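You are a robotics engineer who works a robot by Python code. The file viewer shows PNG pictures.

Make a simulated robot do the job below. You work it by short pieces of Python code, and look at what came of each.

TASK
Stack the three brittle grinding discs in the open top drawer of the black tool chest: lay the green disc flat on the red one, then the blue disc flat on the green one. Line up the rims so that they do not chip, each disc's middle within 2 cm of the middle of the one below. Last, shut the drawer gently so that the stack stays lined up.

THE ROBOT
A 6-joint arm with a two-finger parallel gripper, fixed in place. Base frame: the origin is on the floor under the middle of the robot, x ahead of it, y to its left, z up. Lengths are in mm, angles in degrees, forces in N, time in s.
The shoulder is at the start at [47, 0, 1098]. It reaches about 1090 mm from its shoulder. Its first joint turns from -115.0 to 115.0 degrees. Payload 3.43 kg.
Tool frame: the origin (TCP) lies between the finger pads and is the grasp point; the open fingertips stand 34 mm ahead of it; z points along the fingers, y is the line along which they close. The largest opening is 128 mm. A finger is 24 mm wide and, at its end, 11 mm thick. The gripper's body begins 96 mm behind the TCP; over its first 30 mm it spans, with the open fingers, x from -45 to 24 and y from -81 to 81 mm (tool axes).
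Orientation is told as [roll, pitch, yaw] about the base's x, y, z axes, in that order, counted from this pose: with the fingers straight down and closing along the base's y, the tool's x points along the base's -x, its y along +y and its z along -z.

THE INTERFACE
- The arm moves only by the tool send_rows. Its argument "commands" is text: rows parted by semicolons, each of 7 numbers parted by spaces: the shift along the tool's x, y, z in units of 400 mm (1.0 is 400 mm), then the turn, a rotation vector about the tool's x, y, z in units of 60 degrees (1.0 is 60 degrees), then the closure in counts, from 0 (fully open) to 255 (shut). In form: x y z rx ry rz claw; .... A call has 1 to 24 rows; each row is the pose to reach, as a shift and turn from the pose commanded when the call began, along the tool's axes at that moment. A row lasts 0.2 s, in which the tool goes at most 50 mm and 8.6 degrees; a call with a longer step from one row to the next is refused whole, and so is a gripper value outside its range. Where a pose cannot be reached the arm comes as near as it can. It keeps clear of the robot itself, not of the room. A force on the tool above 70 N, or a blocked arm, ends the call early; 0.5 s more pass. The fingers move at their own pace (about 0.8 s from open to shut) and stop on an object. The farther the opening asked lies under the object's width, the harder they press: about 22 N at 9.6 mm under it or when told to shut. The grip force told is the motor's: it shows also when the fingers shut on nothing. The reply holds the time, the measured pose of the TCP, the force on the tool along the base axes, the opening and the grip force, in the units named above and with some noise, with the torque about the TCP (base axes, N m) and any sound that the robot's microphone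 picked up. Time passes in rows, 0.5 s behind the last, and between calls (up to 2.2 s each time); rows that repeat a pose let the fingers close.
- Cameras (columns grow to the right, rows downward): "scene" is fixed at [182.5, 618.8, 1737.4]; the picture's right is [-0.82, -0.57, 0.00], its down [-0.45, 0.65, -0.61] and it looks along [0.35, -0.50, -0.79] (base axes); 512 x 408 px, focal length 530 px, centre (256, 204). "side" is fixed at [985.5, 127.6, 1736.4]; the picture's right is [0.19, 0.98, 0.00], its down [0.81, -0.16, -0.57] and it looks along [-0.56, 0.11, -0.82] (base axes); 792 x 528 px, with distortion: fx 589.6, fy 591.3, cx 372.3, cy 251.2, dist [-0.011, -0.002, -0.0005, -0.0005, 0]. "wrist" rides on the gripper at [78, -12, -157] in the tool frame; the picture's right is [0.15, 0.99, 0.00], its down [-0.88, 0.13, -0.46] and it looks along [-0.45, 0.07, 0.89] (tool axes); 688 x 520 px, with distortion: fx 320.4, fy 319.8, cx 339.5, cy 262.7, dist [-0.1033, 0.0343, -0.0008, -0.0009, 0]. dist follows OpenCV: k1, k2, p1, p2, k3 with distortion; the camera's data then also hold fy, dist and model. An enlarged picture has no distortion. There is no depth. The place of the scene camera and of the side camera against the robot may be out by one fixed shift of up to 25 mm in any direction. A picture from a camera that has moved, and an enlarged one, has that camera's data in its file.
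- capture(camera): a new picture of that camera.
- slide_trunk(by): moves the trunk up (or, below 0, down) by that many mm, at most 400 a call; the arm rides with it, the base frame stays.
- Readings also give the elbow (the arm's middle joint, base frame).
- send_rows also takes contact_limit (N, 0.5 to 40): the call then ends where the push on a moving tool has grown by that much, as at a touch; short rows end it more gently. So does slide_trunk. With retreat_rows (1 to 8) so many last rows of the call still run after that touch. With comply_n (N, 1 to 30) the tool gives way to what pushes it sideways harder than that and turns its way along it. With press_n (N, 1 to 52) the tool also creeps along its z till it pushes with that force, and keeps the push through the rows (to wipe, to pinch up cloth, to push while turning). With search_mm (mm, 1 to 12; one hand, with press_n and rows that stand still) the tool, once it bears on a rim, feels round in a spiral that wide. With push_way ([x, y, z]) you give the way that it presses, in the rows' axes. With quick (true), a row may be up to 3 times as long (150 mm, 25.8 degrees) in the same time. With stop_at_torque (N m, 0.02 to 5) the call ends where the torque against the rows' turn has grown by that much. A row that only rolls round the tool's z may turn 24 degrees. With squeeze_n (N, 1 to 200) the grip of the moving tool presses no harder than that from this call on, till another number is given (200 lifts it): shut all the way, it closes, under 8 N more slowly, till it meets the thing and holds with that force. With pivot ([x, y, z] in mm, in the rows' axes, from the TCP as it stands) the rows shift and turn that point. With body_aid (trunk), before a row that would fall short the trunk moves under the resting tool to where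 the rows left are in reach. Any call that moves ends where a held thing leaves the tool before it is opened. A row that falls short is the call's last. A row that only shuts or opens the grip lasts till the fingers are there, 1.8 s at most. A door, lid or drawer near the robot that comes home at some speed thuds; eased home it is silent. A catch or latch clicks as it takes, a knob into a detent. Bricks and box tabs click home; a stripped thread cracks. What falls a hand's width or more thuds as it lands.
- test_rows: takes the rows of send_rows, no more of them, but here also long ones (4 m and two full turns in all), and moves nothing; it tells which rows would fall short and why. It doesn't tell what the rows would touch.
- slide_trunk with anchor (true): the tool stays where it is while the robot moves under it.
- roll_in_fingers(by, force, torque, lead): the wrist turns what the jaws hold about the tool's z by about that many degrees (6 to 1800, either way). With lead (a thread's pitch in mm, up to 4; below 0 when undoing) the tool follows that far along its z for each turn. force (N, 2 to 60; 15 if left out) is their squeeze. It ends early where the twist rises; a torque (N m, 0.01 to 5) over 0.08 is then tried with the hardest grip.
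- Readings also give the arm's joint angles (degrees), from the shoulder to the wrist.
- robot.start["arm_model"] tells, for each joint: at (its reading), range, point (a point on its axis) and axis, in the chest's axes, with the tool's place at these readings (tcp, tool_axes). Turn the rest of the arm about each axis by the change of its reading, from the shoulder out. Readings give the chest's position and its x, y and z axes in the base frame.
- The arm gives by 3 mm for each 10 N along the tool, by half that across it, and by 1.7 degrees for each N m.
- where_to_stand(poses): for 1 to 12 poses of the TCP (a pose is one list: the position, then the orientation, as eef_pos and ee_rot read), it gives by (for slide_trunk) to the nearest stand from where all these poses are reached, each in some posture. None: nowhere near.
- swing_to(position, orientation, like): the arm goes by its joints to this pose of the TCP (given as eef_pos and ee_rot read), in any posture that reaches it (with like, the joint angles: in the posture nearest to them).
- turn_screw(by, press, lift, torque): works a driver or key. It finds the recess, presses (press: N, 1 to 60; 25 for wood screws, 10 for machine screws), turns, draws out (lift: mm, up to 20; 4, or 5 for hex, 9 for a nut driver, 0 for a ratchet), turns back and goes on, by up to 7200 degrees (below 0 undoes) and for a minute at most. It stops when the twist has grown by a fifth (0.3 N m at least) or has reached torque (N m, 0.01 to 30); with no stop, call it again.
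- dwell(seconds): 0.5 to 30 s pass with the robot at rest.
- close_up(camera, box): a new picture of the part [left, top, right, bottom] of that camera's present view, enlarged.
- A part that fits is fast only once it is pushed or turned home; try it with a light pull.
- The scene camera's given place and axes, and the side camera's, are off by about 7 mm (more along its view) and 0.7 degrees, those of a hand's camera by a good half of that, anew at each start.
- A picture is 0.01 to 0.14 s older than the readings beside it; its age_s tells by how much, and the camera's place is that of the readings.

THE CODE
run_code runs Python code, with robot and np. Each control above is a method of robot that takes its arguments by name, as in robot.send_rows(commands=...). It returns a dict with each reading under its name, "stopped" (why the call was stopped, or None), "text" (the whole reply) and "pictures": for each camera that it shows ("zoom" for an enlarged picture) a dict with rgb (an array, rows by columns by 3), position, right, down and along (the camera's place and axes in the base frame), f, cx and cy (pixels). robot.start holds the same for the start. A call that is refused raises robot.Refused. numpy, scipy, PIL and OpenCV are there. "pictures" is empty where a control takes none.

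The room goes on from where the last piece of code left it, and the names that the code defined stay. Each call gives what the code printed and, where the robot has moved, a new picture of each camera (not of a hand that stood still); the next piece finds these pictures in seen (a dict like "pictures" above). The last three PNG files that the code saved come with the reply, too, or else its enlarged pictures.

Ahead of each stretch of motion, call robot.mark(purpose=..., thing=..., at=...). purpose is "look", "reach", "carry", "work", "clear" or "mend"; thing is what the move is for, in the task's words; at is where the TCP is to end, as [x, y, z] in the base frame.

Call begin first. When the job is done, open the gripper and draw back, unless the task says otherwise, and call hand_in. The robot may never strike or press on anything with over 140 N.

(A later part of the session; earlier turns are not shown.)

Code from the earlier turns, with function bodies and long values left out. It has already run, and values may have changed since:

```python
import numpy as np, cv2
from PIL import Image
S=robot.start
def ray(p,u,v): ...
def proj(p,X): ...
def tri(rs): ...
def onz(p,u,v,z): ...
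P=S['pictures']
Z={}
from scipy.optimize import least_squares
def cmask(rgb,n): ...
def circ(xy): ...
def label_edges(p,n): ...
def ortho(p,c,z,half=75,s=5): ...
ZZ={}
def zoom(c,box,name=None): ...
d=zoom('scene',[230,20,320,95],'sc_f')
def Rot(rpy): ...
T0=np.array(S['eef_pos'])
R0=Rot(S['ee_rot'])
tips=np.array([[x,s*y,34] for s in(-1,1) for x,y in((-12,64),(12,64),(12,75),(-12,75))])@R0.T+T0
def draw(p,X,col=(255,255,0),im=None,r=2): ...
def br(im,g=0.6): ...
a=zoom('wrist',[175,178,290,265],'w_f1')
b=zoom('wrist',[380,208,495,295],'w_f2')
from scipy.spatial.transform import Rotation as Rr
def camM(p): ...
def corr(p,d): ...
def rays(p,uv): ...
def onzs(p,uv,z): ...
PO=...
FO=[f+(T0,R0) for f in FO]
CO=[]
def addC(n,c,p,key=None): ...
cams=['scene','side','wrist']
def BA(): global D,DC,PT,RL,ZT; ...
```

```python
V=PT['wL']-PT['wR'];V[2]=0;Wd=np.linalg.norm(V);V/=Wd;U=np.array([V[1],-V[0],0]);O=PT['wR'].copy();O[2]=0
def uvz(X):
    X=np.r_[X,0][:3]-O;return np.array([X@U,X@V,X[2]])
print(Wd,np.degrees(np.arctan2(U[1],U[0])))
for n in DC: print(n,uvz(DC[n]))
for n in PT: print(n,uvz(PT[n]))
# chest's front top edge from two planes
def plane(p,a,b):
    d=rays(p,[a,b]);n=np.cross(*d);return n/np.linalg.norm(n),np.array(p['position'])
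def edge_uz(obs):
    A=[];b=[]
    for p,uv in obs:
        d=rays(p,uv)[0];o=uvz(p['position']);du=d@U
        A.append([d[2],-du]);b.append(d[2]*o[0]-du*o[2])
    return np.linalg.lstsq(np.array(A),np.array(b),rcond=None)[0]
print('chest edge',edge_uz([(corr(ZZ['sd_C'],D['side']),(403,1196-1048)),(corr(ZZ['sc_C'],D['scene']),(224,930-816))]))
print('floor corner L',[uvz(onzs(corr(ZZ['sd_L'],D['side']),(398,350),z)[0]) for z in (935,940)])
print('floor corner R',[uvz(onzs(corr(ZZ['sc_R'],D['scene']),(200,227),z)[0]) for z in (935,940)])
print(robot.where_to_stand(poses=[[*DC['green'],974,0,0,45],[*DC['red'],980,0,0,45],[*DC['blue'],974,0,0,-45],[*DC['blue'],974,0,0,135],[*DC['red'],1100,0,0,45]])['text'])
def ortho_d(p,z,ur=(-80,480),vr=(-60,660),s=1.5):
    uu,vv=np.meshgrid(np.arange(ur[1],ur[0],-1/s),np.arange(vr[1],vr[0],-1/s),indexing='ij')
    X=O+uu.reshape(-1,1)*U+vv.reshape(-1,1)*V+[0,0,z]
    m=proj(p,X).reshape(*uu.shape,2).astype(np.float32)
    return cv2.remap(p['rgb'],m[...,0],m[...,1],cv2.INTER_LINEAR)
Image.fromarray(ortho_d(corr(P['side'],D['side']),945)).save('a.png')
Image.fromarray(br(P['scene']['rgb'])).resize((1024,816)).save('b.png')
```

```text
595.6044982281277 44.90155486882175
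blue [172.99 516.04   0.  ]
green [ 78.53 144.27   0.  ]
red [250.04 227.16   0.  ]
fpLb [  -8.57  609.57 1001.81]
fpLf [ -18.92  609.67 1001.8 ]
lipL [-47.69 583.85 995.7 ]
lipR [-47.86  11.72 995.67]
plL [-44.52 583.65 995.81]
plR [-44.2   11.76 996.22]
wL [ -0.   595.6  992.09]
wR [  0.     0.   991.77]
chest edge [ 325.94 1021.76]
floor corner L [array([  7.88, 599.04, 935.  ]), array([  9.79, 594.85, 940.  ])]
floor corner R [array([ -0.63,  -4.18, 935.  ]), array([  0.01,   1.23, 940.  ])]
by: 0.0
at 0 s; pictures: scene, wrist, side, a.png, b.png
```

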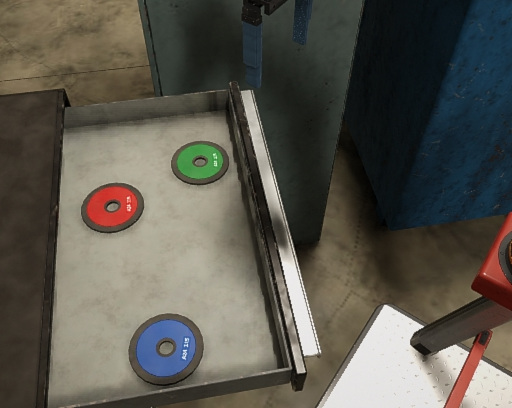

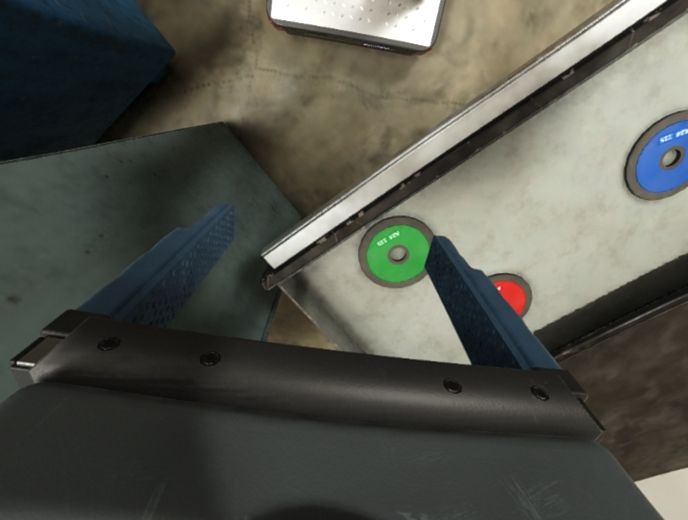

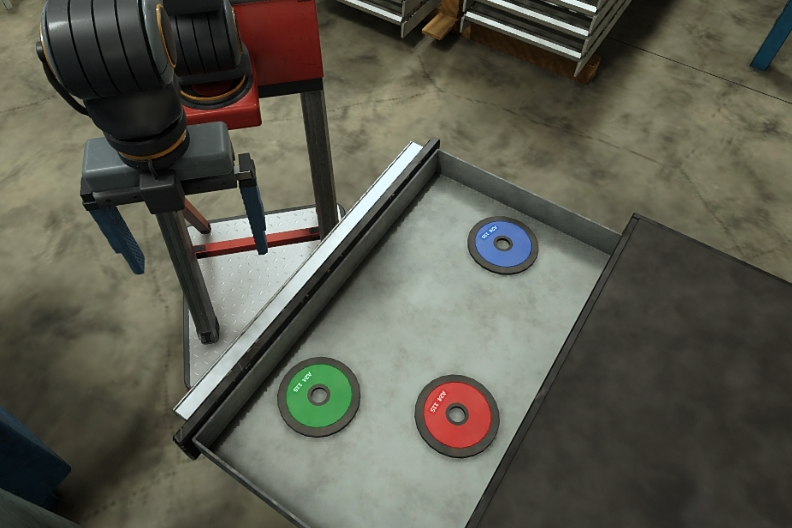

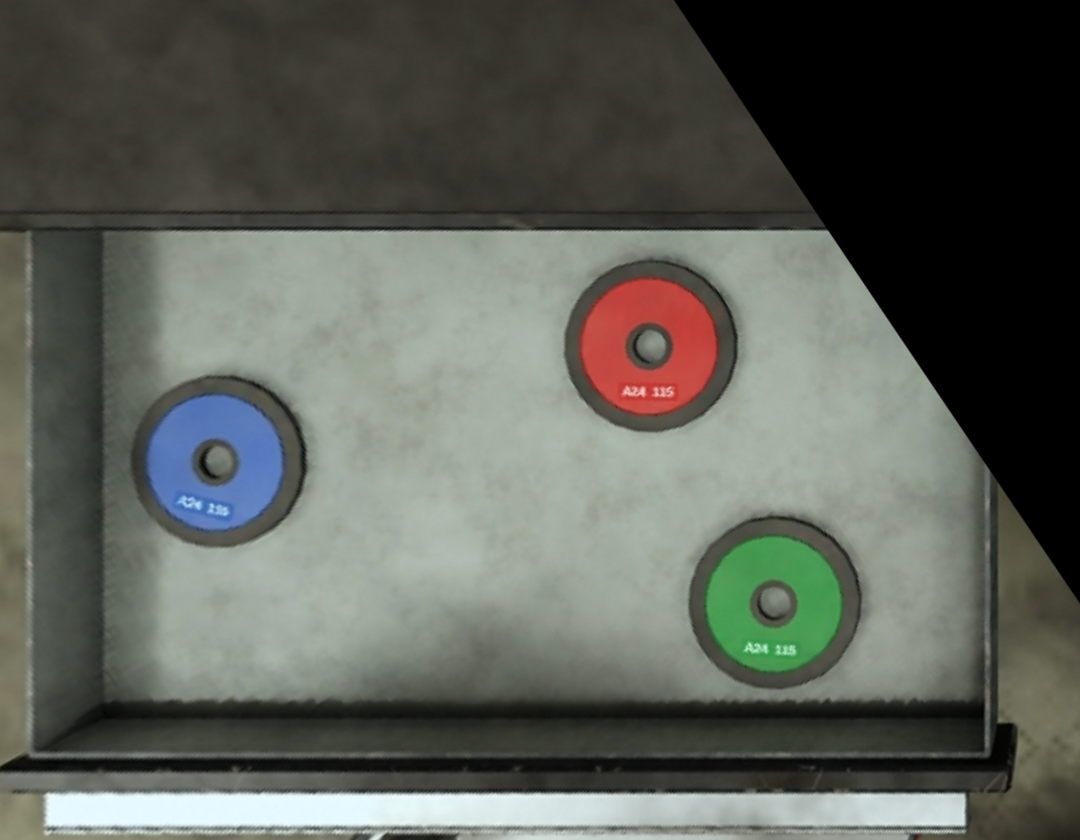

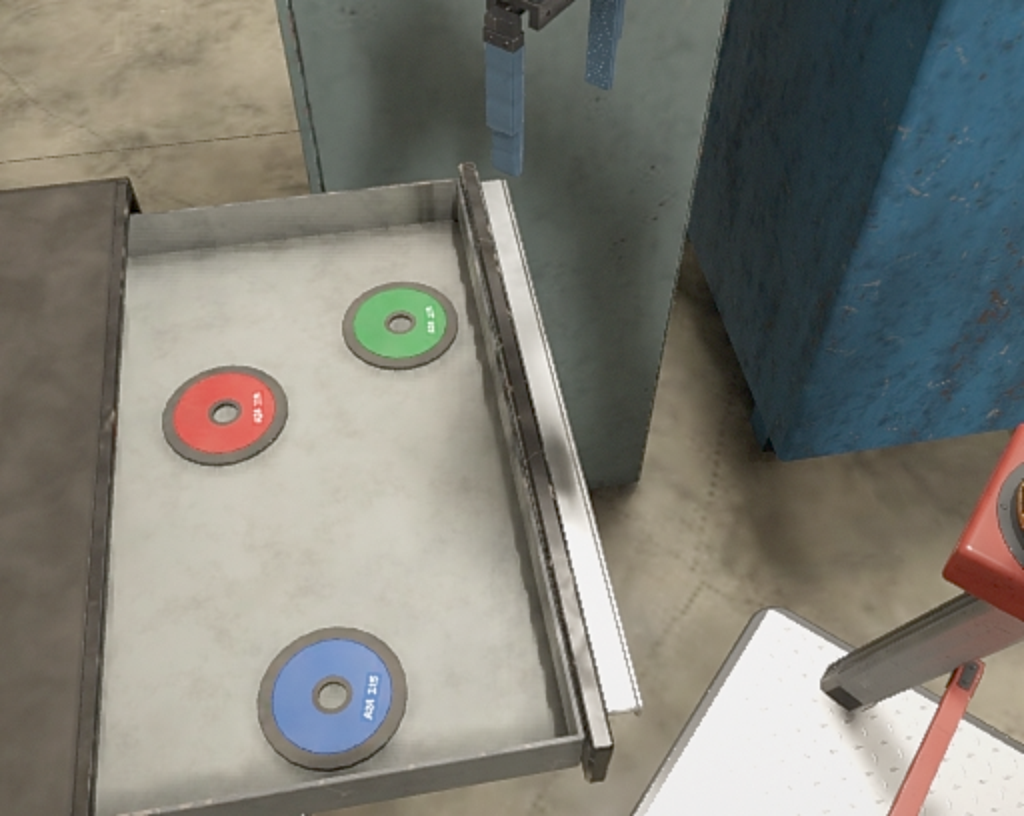

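```python
for n in ('green','blue','red'):
    q=corr(Z[n,'side'],D['side']);o,i=label_edges(q,n);xy=onzs(q,o,ZT)[:,:2];c,_=circ(xy);d=xy-c[:2]
    th=np.arctan2(d[:,1],d[:,0]);r=np.linalg.norm(d,axis=1)-c[2]
    h={k:(r*np.exp(1j*k*th)).mean() for k in range(12,34)};k=max(h,key=lambda k:abs(h[k]))
    print(n,k,'vertex at',np.degrees(np.angle(h[k]))/k)
CMD={'p':T0.copy(),'R':R0.copy()}
def mkrows(poses):
    out=[]
    for p,R,g in poses:
        d=CMD['R'].T@(np.array(p)-CMD['p'])/400
        w=np.degrees(Rr.from_matrix(CMD['R'].T@R).as_rotvec())/60
        out.append(' '.join('%.5f'%x for x in (*d,*w))+' %d'%round(g))
    return '; '.join(out)
def ease(t,a=0.3):
    tt=np.linspace(0,1,1001);v=np.clip(np.minimum(tt,1-tt)/a,0,1);v=np.sin(v*np.pi/2)
    s=np.cumsum(v);s=(s-s[0])/(s[-1]-s[0]);return np.interp(t,tt,s)
def path(ctrl,rpy,n,g0,g1=None,rot_span=(0,0.85),g_span=(0,1)):
    from math import comb
    C=np.array([CMD['p']]+[np.array(c,float) for c in ctrl]);m=len(C)-1;t=np.linspace(0,1,600)[:,None]
    B=sum(comb(m,k)*t**k*(1-t)**(m-k)*C[k] for k in range(m+1))
    L=np.r_[0,np.cumsum(np.linalg.norm(np.diff(B,axis=0),axis=1))];L/=L[-1]
    w=Rr.from_matrix(CMD['R'].T@Rot(rpy)).as_rotvec();out=[]
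    g1=g0 if g1 is None else g1
    for k in range(1,n+1):
        s=ease(k/n);p=np.array([np.interp(s,L,B[:,j]) for j in range(3)])
        f=ease(np.clip((k/n-rot_span[0])/(rot_span[1]-rot_span[0]),0,1))
        h=np.clip((k/n-g_span[0])/(g_span[1]-g_span[0]),0,1)
        out.append((p,CMD['R']@Rr.from_rotvec(w*f).as_matrix(),g0+(g1-g0)*h))
    return out
LOG=[]
def send(poses,**kw):
    r=robot.send_rows(commands=mkrows(poses),**kw);LOG.append(r)
    if r['stopped'] is None: CMD['p'],CMD['R']=np.array(poses[-1][0],float),poses[-1][1]
    else: CMD['p'],CMD['R']=np.array(r['eef_pos']),Rot(r['ee_rot'])
    print('stopped:',r['stopped']);print('\n'.join(l for l in r['text'].split('\n') if not l.startswith(('chest','elbow'))))
    return r
G=DC['green']
pl=path([[*(G-40*U[:2]),1170],[*G,1120],[*G,1000]],[0,0,35],11,0)
for p,R,g in pl: print(uvz(p),min(uvz(p+R@[x,y,34])[0] for x in(-12,12) for y in (-81,81)).round(1))
print(robot.test_rows(commands=mkrows(pl))['text'])
```

```text
green 24 vertex at 3.6645458612858874
blue 24 vertex at -6.685335095030734
red 24 vertex at 6.331809717410966
[ -61.37  143.56 1196.23] -125.9
[ -41.61  143.7  1190.13] -102.9
[ -14.42  143.87 1179.34] -71.1
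[  13.21  144.03 1163.76] -38.4
[  37.22  144.14 1143.03] -8.9
[  55.63  144.22 1117.21] 15.4
[  67.78  144.25 1087.89] 33.6
[  74.69  144.27 1056.93] 45.8
[  77.72  144.27 1027.89] 51.8
[  78.48  144.27 1007.34] 52.7
[  78.53  144.27 1000.  ] 52.8
every row is in reach
at 0 s; pictures: scene, wrist, side
```

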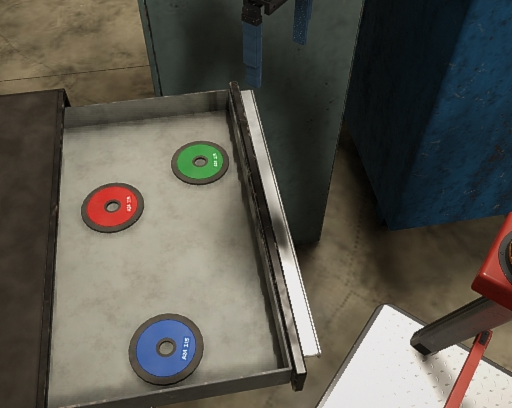

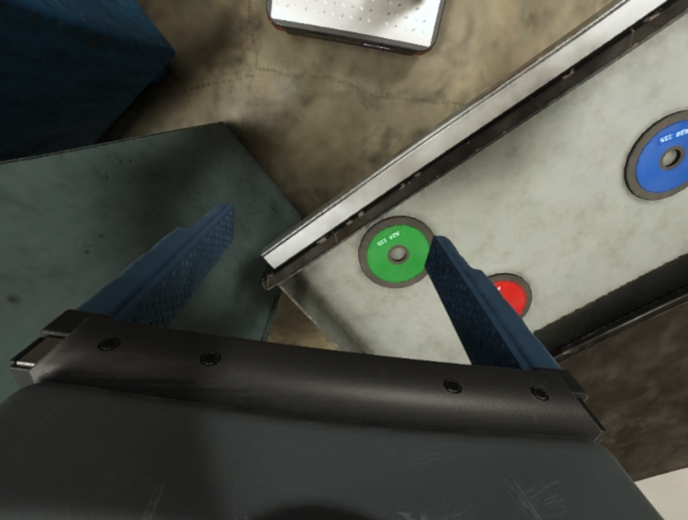

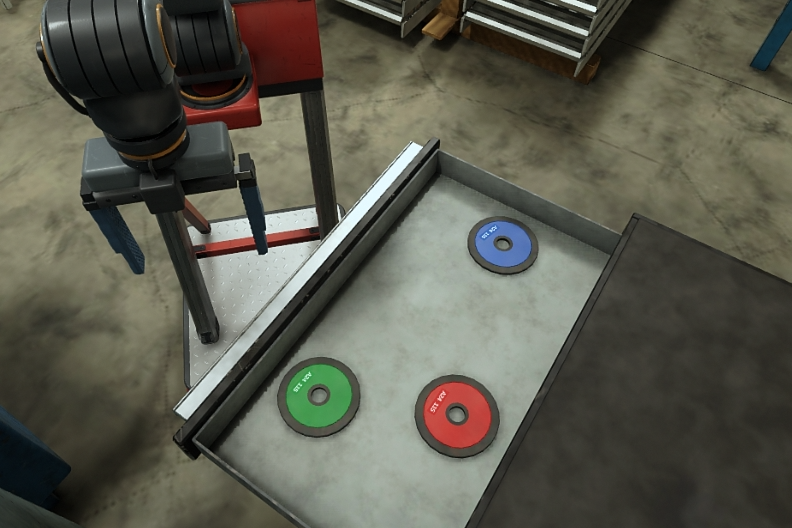

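```python
robot.mark(purpose='reach',thing='green disc',at=[float(G[0]),float(G[1]),974.5])
pl=path([[*(G-40*U[:2]),1170],[*G,1120],[*G,995]],[0,0,26.2],11,0)
r=send(pl)
```

```text
stopped: None
time: 2.6
eef_pos: [671.4, 110.9, 994.4]
ee_rot: [0.0, -0.1, 26.1]
contact_force: [0.2, 0.3, -0.7]
wrist_torque: [0.02, 0.01, 0.0]
opening: 128.0
gripper_force: 0.0
joint angles: [-10.0, 31.8, 0.0, 90.2, 0.1, 58.0, -16.3]
joints allow a turn about the tool's z of: [180.0, -150.0]
trunk travel left (down, up): [-613.0, 177.0]
at 3 s; pictures: scene, wrist, side
```

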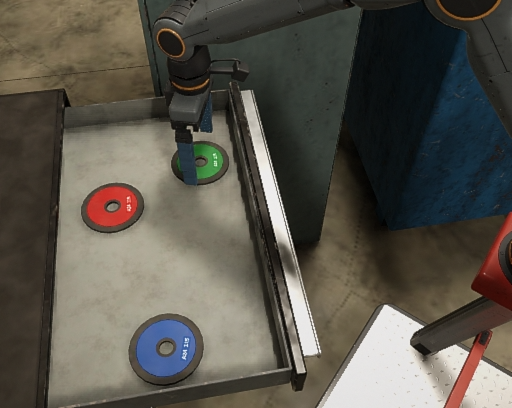

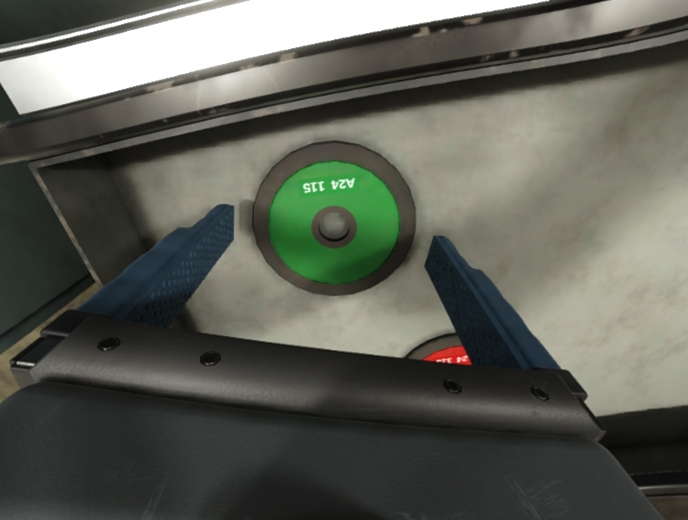

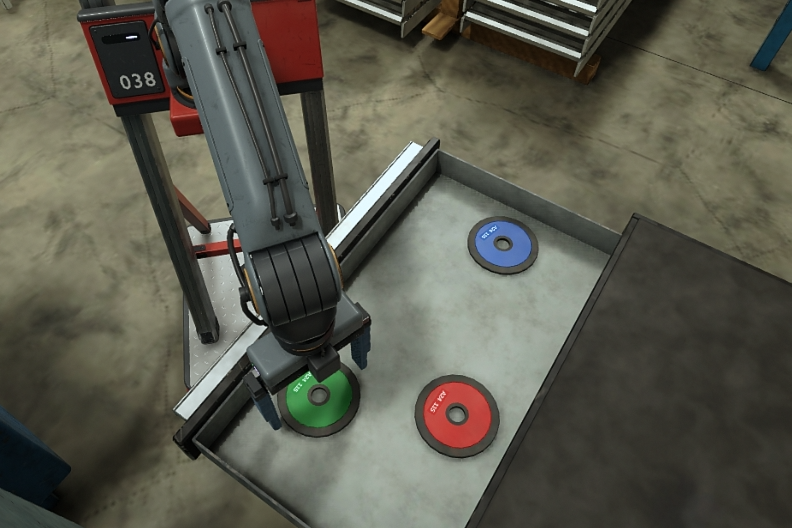

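```python
p=zoom('wrist',[215,128,455,308],'w_g2')
addC('green','wrist',p)
print(p['position'],seen['wrist']['position'])
s=BA()
q=corr(p,D['wrist']);o,i=label_edges(q,'green');print(circ(onzs(q,o,ZT)[:,:2]),circ(onzs(q,i,ZT)[:,:2]))
th=np.radians(np.arange(0,360,15)+3.66)
ring=lambda c,z,r=57.5:np.c_[c[0]+r*np.cos(th),c[1]+r*np.sin(th),np.full(len(th),z)]
im=draw(q,ring(DC['green'],ZT-0.5),r=1);im=draw(q,ring(DC['green'],ZT-6.3),(255,0,0),im,r=1)
Image.fromarray(br(im,.8)).resize((1376,1040)).save('a.png')
```

```text
[ 608.2   65.1 1152.4] [ 608.2   65.1 1152.4]
cost 29.57917874804274 glob [  945.3     45.67 -5591.48     0.63    11.71     0.35     3.12    -9.86] sd z 0.7800634623644254
{'scene': array([-8.52, 10.  ,  6.82, -0.17,  0.41, -0.42]), 'side': array([-1.43,  3.47, 11.68, -0.07, -0.12,  0.1 ]), 'wrist': array([ 4.57, -1.6 , -2.26,  0.03,  0.02, -0.28])}
{'blue': array([475.69, 439.91]), 'green': array([671.33, 109.99]), 'red': array([734.18, 289.85])} [0.58 1.09 0.3  0.25 0.59 0.65]
{'fpLb': array([ 281.16,  377.85, 1001.48]), 'fpLf': array([ 273.77,  370.61, 1001.47]), 'lipL': array([271.63, 332.  , 995.38]), 'lipR': array([675.52, -73.07, 995.45]), 'plL': array([274.02, 334.1 , 995.49]), 'plR': array([678.09, -70.45, 996.  ]), 'wL': array([297.09, 374.01, 991.76]), 'wR': array([717.66, -47.56, 991.5 ])}
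(array([671.27, 109.98,  45.82]), np.float64(0.09902300219516746)) (array([671.09, 109.86,  15.76]), np.float64(0.06334623001646911))
at 3 s; pictures: a.png
```

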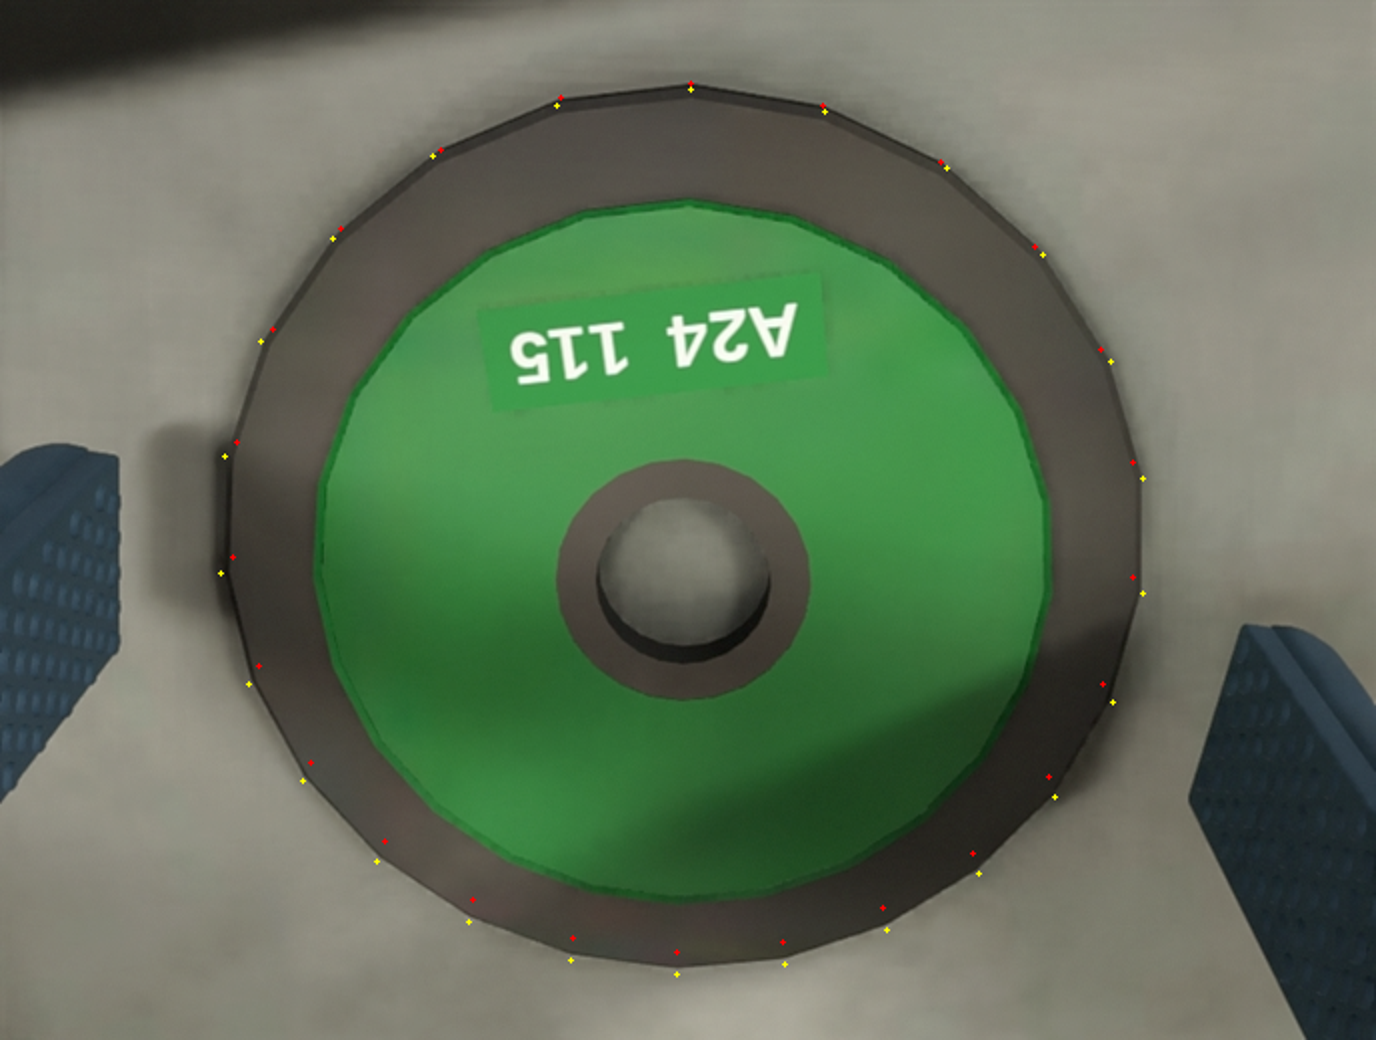

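```python
G=DC['green']
pl=path([[G[0]+0.1,G[1]-0.4,973.4]],[0,0,26.2],6,0)
r=send(pl,contact_limit=3)
p=zoom('wrist',[215,140,455,320],'w_g3')
q=corr(p,D['wrist']);o,i=label_edges(q,'green');print(circ(onzs(q,o,ZT)[:,:2]))
b=zoom('scene',[160,150,230,205]);c=zoom('side',[245,390,335,450])
Image.fromarray(br(p['rgb'],.8)).save('a.png');Image.fromarray(br(b['rgb'],.7)).resize((1024,816)).save('b.png');Image.fromarray(br(c['rgb'],.7)).save('c.png')
```

```text
stopped: None
time: 4.2
eef_pos: [671.8, 110.9, 973.8]
ee_rot: [0.0, -0.1, 26.3]
contact_force: [0.4, 0.4, 0.5]
wrist_torque: [-0.05, -0.03, 0.01]
opening: 127.9
gripper_force: 0.2
joint angles: [-10.0, 33.0, 0.0, 91.4, 0.1, 55.5, -16.3]
joints allow a turn about the tool's z of: [180.0, -150.0]
trunk travel left (down, up): [-613.0, 177.0]
(array([670.58, 108.69,  46.06]), np.float64(0.10299128329382512))
at 4 s; pictures: scene, wrist, side, a.png, b.png, c.png
```

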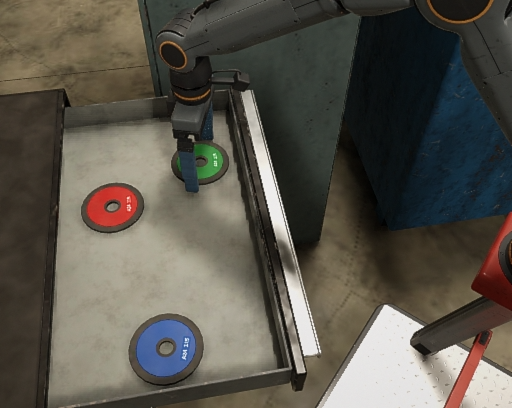

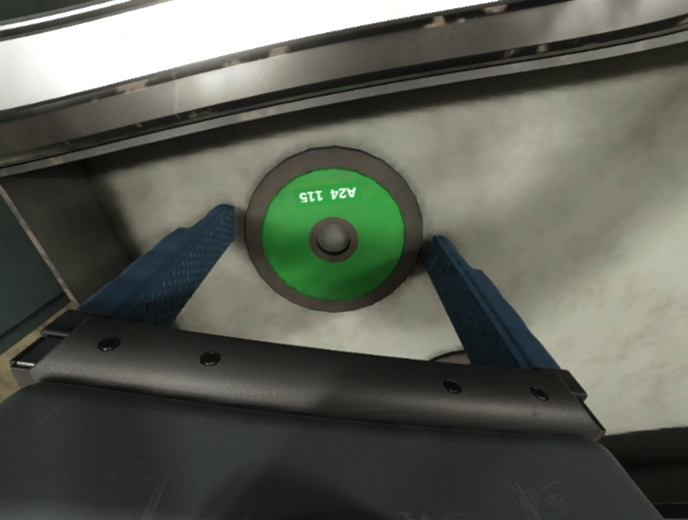

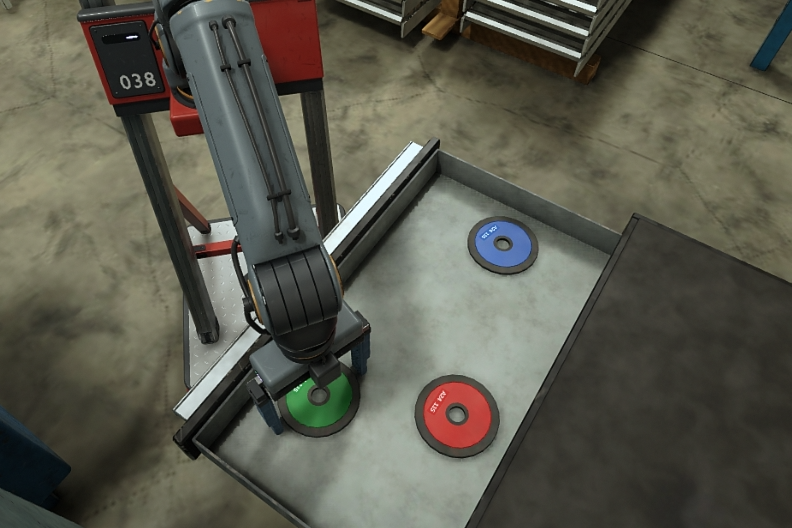

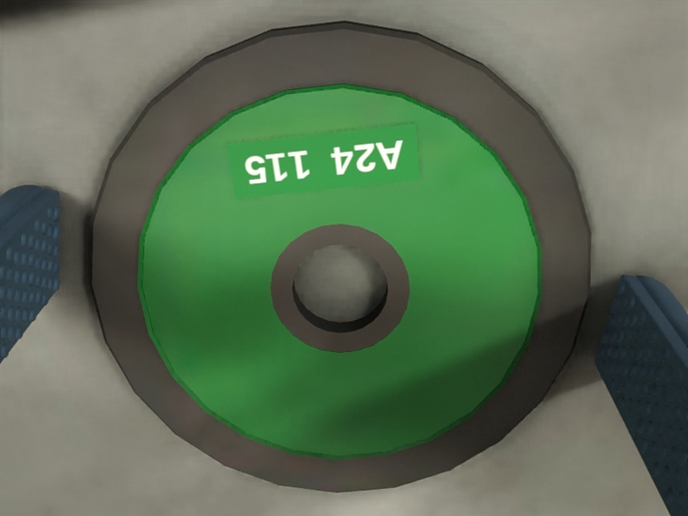

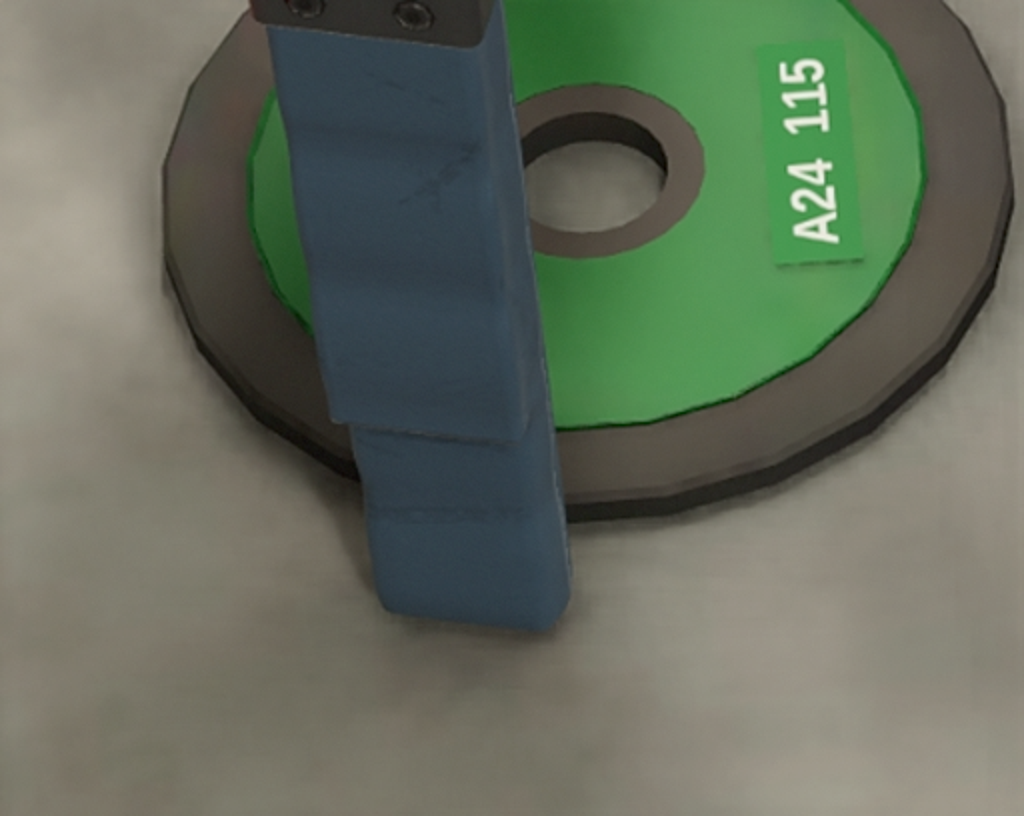

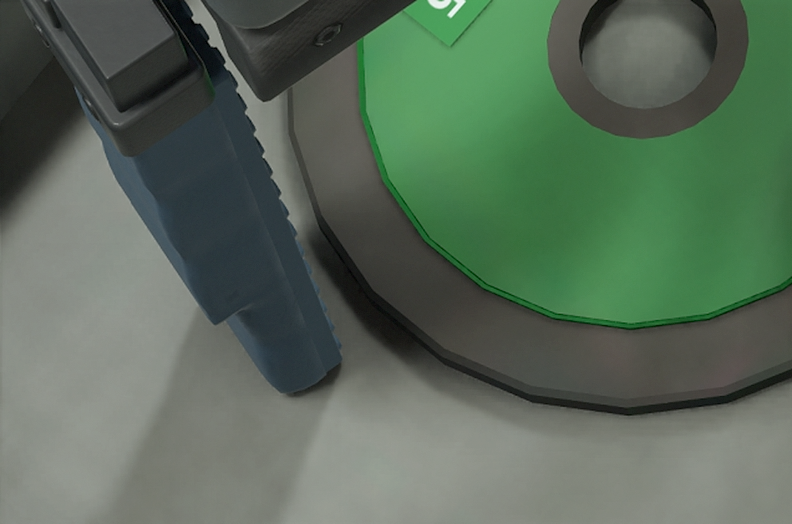

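```python
r=send([(CMD['p'],CMD['R'],255)],squeeze_n=14)
```

```text
stopped: None
time: 5.3
eef_pos: [671.6, 111.3, 973.9]
ee_rot: [-0.1, -0.1, 26.2]
contact_force: [0.5, -0.6, -0.1]
mean force: [0.13, -0.16, 0.69]
wrist_torque: [0.06, -0.02, -0.02]
opening: 113.5
gripper_force: 13.0
joint angles: [-10.0, 33.0, 0.0, 91.4, 0.0, 55.5, -16.2]
joints allow a turn about the tool's z of: [180.0, -150.0]
trunk travel left (down, up): [-613.0, 177.0]
at 5 s; pictures: scene, wrist, side
```

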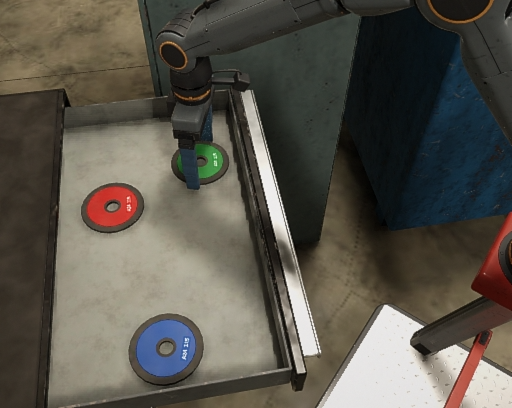

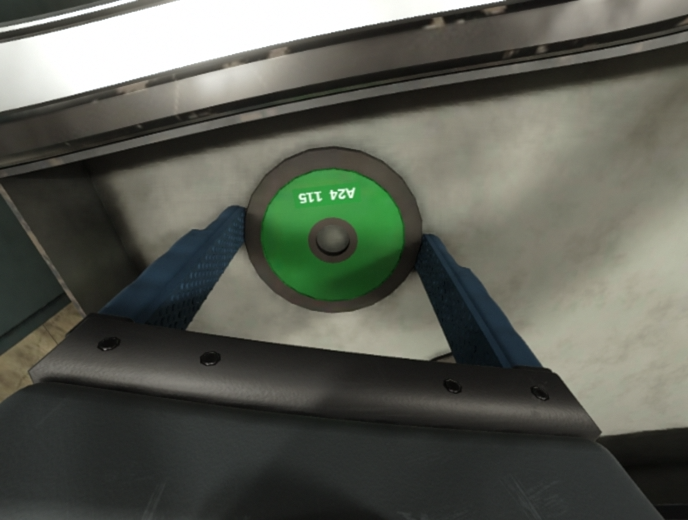

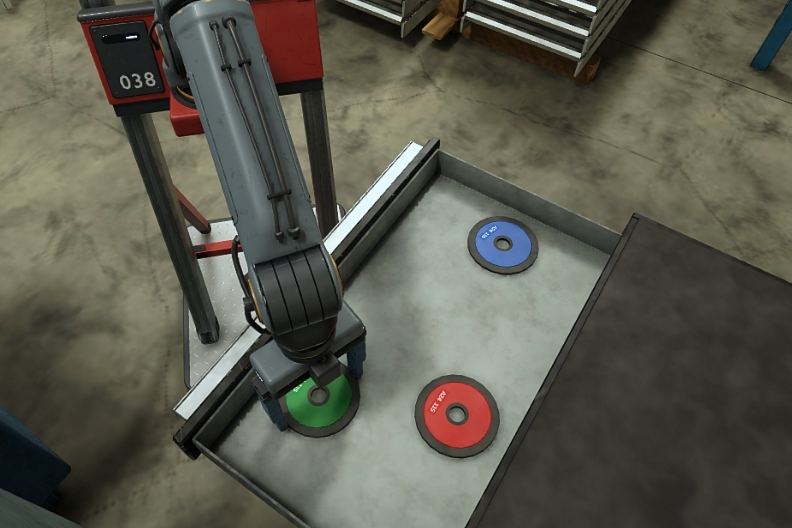

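```python
def held(n,r,box=[215,140,455,320]):
    p=zoom('wrist',box);q=corr(p,D['wrist']);o,i=label_edges(q,n);o=o[::4]
    d=rays(q,o);c0=np.array(q['position'])
    def res(x):
        nn=Rr.from_rotvec(np.radians([x[3],x[4],0])).apply([0,0,1.])
        X=c0+d*(((x[:3]-c0)@nn)/(d@nn))[:,None]
        return np.linalg.norm(X-x[:3],axis=1)-45.9
    s=least_squares(res,[*(np.array(r['eef_pos'])-[0,0,29]),0,0],loss='cauchy',f_scale=.3)
    print(n,'centre, tilt',s.x,'rel cam',s.x[:3]-c0,'cam',c0)
    return p,s.x
_=held('green',r)
Rd=DC['red'];tgt=np.array([Rd[0],Rd[1]-0.5])
robot.mark(purpose='carry',thing='green disc',at=[float(tgt[0]),float(tgt[1]),979.5])
c=CMD['p']
pl=path([[c[0],c[1],1020],[*tgt,1025],[*tgt,992]],[0,0,26.2],12,255)
r=send(pl)
p,x=held('green',r)
b=zoom('scene',[72,168,152,240])
Image.fromarray(br(p['rgb'],.8)).save('a.png');Image.fromarray(br(b['rgb'],.7)).resize((1024,816)).save('b.png')
```

```text
green centre, tilt [670.96 110.46 944.35  -0.14   0.19] rel cam [  69.08   42.1  -187.52] cam [ 601.88   68.36 1131.87]
stopped: None
time: 8.2
eef_pos: [734.6, 288.5, 990.2]
ee_rot: [-0.2, -0.1, 26.2]
contact_force: [-0.1, -1.0, -0.8]
wrist_torque: [0.01, 0.02, 0.01]
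opening: 113.5
gripper_force: 13.2
joint angles: [-22.8, 47.4, 0.0, 63.2, -0.2, 69.2, -3.3]
joints allow a turn about the tool's z of: [170.0, -160.0]
trunk travel left (down, up): [-613.0, 177.0]
green centre, tilt [734.03 288.11 964.06  -0.16   0.19] rel cam [  69.15   42.05 -187.41] cam [ 664.88  246.06 1151.47]
at 8 s; pictures: scene, wrist, side, a.png, b.png
```

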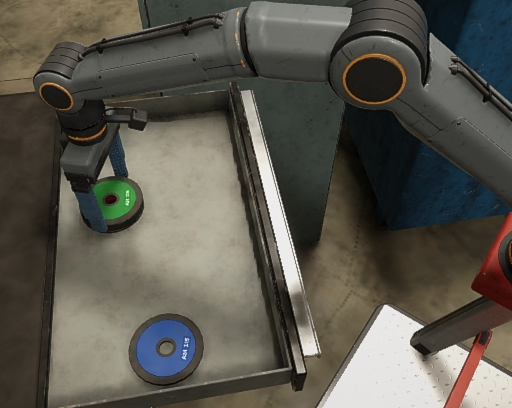

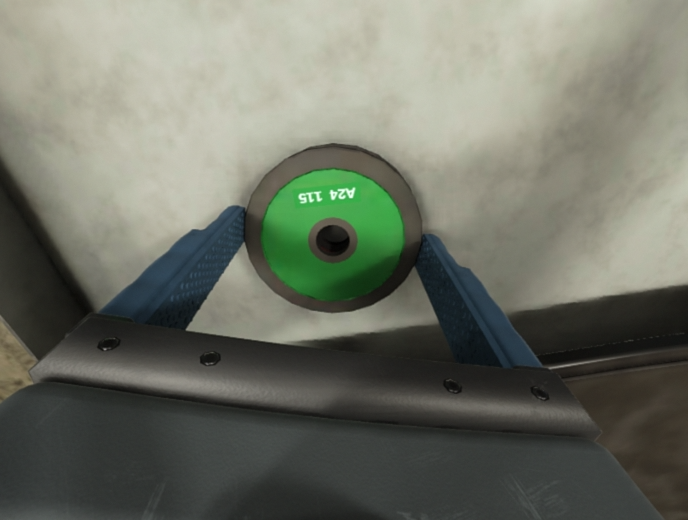

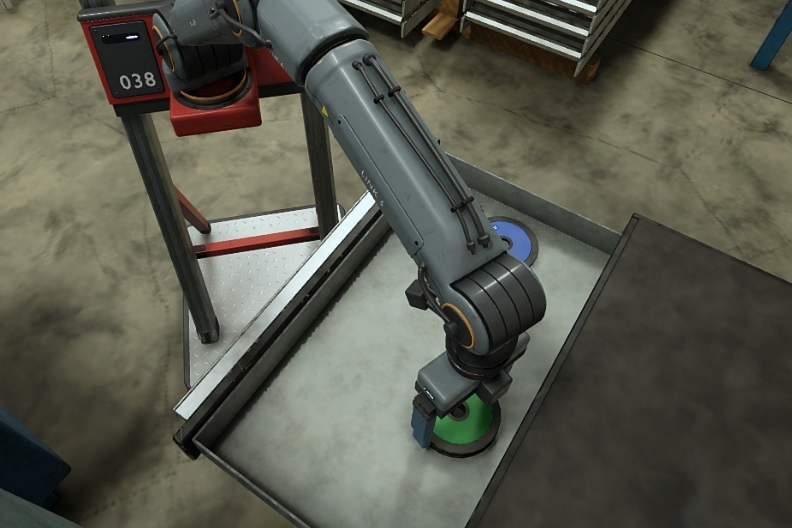

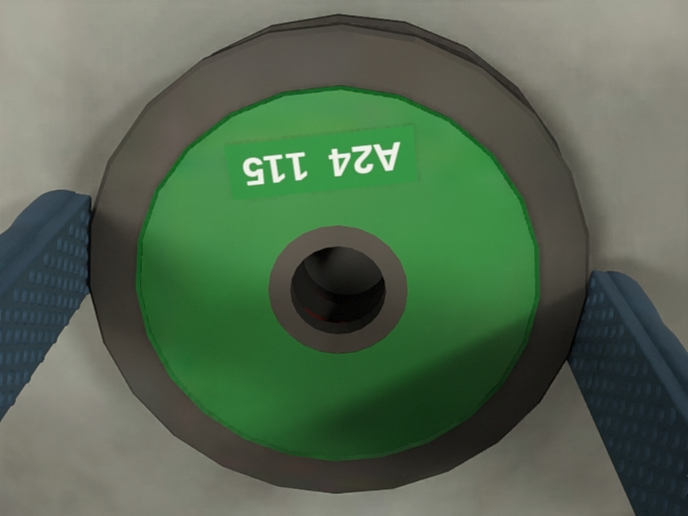

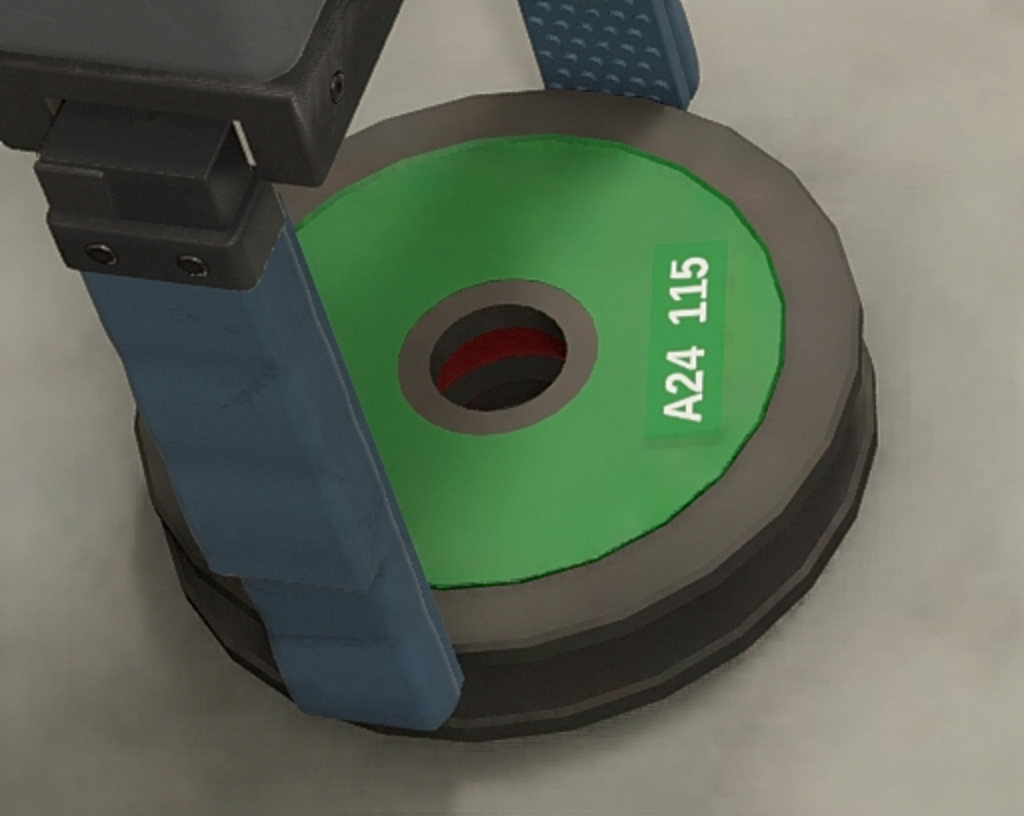

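```python
def fixed_fit(n,guess):
    obs=[]
    for c in ('scene','side'):
        u,v=proj(corr(P[c],D[c]),guess)[0];h=45 if c=='scene' else 52
        q=corr(zoom(c,[u-h,v-h,u+h,v+h],'ff_'+c),D[c]);o,i=label_edges(q,n);obs.append((q,o[::3]))
    def res(x): return np.concatenate([np.linalg.norm(onzs(q,o,x[2])[:,:2]-x[:2],axis=1)-45.95 for q,o in obs])
    s=least_squares(res,guess,loss='cauchy',f_scale=1.0);s=least_squares(res,s.x,loss='cauchy',f_scale=.25)
    print(n,'fixed cams',s.x,'inliers',(abs(s.fun)<.6).mean());return s.x
g=fixed_fit('green',x[:3]);print(DC['red']-g[:2],CMD['p'])
Image.fromarray(br(ZZ['ff_side']['rgb'],.7)).save('a.png')
```

```text
green fixed cams [734.66 288.35 963.13] inliers 0.5744234800838575
[-0.48  1.5 ] [734.18 289.35 992.  ]
at 8 s; pictures: a.png
```

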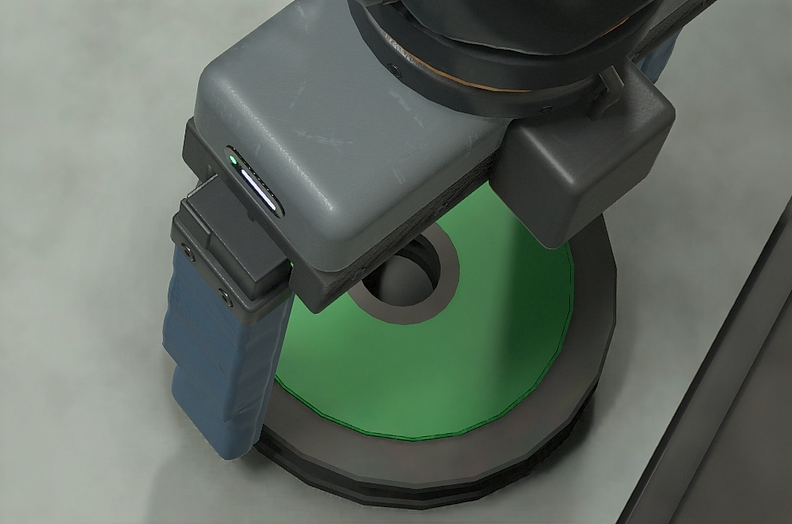

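```python
c=CMD['p'];t=c[:2]+[-0.4,1.5]
pl=path([[*t,987],[*t,979.4]],[0,0,26.2],7,255)
r=send(pl,contact_limit=3)
g=fixed_fit('green',np.array([734,290,951.]));print(DC['red']-g[:2],CMD['p'])
Image.fromarray(br(ZZ['ff_scene']['rgb'],.7)).resize((1024,816)).save('a.png')
```

```text
stopped: stopped in row 7: the force on the tool changed by as much as was asked; the commanded pose now lies on the row's line, as far along as the tool got
time: 10.3
eef_pos: [732.7, 291.9, 981.2]
ee_rot: [-0.1, -0.1, 26.2]
contact_force: [0.7, -0.8, 1.5]
wrist_torque: [0.04, 0.03, 0.02]
opening: 113.5
gripper_force: 13.7
joint angles: [-23.1, 47.9, 0.0, 63.8, -0.1, 68.2, -3.1]
joints allow a turn about the tool's z of: [170.0, -170.0]
trunk travel left (down, up): [-613.0, 177.0]
stopped in row 7: the force on the tool changed by as much as was asked; the commanded pose now lies on the row's line, as far along as the tool got
green fixed cams [733.72 291.29 952.16] inliers 0.5765957446808511
[ 0.46 -1.43] [732.7 291.9 981.2]
at 10 s; pictures: scene, wrist, side, a.png
```

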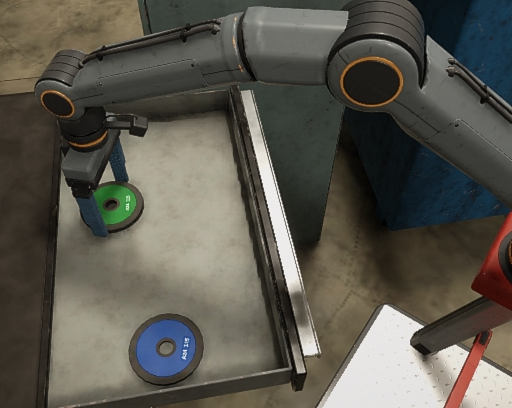

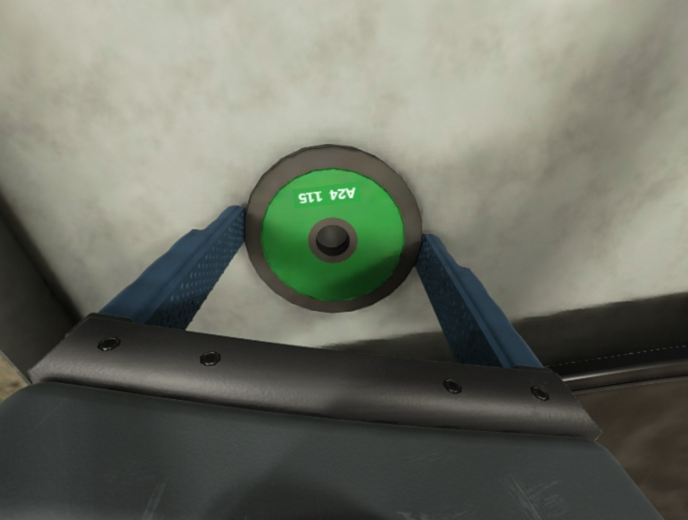

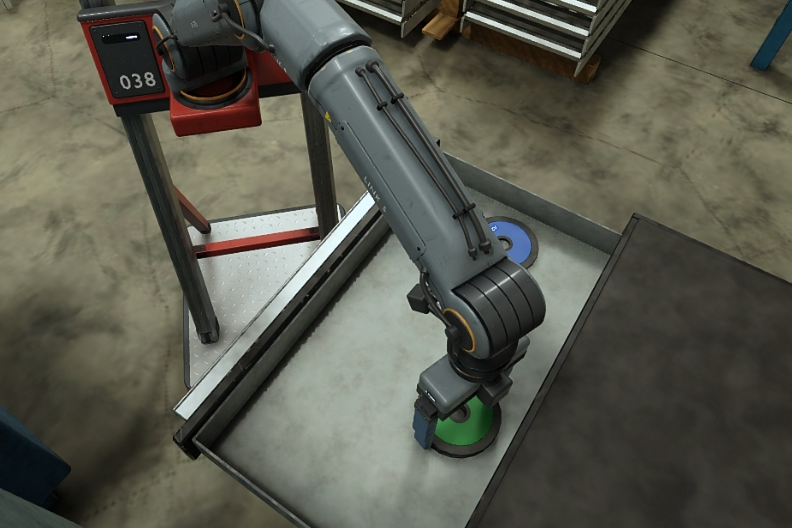

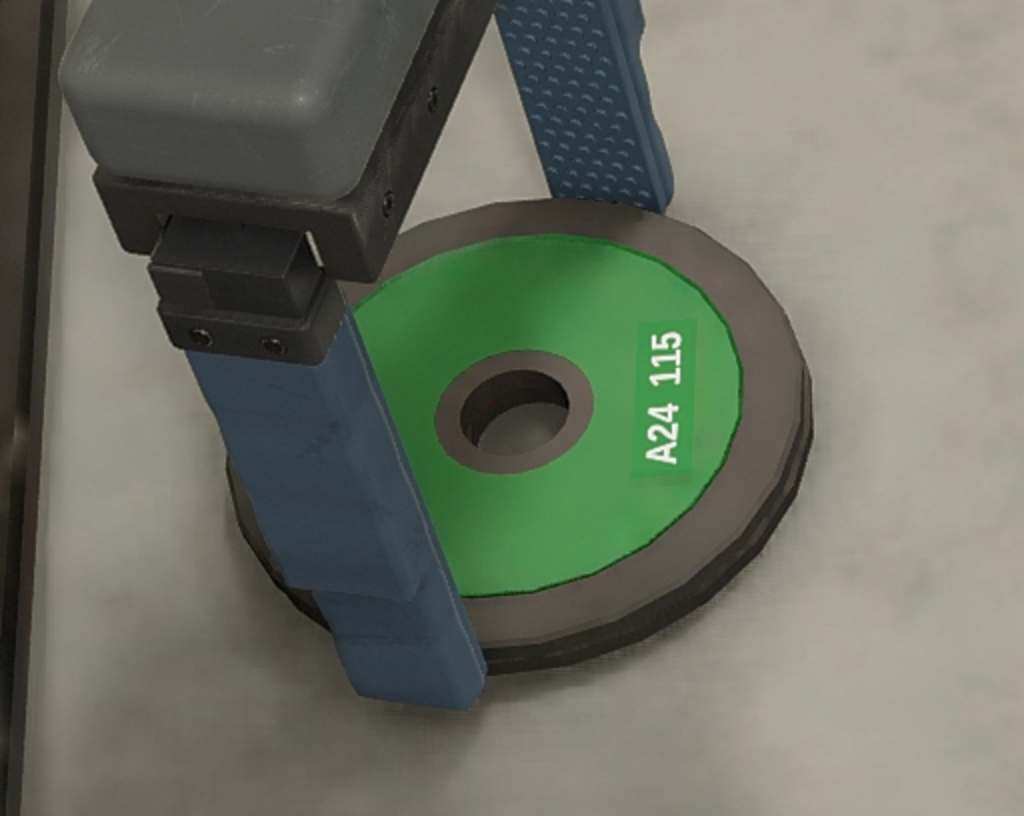

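```python
CMD['p']=np.array([733.8,290.8,980.6]);CMD['R']=Rot([0,0,26.2])
B=DC['blue'];c=CMD['p'].copy()
pl=path([[c[0],c[1],1050],[*B,1055],[*B,993]],[0,0,-14.2],14,0,rot_span=(0.15,0.9))
def clear(pl):
    m=1e9
    for p,R,g in pl:
        E=np.array([uvz(p+R@[x,y,34]) for x in(-12,12) for y in (-81,81)])
        cl=min(E[:,0].min(),326-E[:,0].max(),E[:,1].min(),595.6-E[:,1].max());m=min(m,cl);print(uvz(p),round(cl,1))
    return m
assert clear(pl)>20
robot.mark(purpose='clear',thing='green disc',at=[float(v) for v in c])
r=send([(CMD['p'],CMD['R'],0)])
assert r['opening']>125
robot.mark(purpose='reach',thing='blue disc',at=[float(B[0]),float(B[1]),973.5])
r=send(pl)
p,x=held('blue',r,[215,128,455,308])
g=fixed_fit('green',np.array([734,290,951.]))
Image.fromarray(br(p['rgb'],.8)).save('a.png');Image.fromarray(br(ZZ['ff_scene']['rgb'],.7)).save('b.png');Image.fromarray(br(ZZ['ff_side']['rgb'],.7)).save('c.png')
```

```text
[249.9  229.08 986.26] 38.8
[ 247.77  236.97 1000.02] 40.9
[ 242.52  256.47 1013.58] 44.9
[ 235.36  283.04 1023.57] 48.2
[ 227.61  311.79 1030.1 ] 50.5
[ 219.74  340.98 1034.07] 52.9
[ 211.82  370.36 1036.01] 55.6
[ 203.89  399.81 1036.1 ] 58.9
[ 195.97  429.2  1034.24] 62.6
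[ 188.11  458.34 1029.96] 66.7
[ 180.76  485.62 1022.44] 54.9
[ 175.17  506.36 1011.19] 36.9
[172.72 515.45 998.48] 28.3
[172.51 516.24 993.  ] 27.5
stopped: None
time: 10.8
eef_pos: [732.7, 292.1, 981.0]
ee_rot: [-0.1, -0.1, 26.2]
contact_force: [0.4, -0.8, 0.5]
mean force: [-0.37, -0.19, 0.06]
wrist_torque: [0.03, -0.03, -0.02]
opening: 127.5
gripper_force: 0.0
joint angles: [-23.1, 47.9, 0.0, 63.8, -0.1, 68.2, -3.1]
joints allow a turn about the tool's z of: [170.0, -170.0]
trunk travel left (down, up): [-613.0, 177.0]
stopped: None
time: 14.1
eef_pos: [473.6, 440.5, 994.1]
ee_rot: [-0.1, -0.1, -14.3]
contact_force: [-0.2, 0.6, -1.4]
wrist_torque: [-0.02, 0.02, -0.01]
opening: 127.5
gripper_force: 0.2
joint angles: [-45.9, 29.3, 0.0, 94.5, -0.1, 56.3, 60.2]
joints allow a turn about the tool's z of: [110.0, -230.0]
trunk travel left (down, up): [-613.0, 177.0]
blue centre, tilt [475.19 440.3  945.99   0.04   0.14] rel cam [  80.58  -12.2  -207.98] cam [ 394.62  452.5  1153.97]
green fixed cams [733.66 291.35 952.17] inliers 0.8493150684931506
at 14 s; pictures: scene, wrist, side, a.png, b.png, c.png
```

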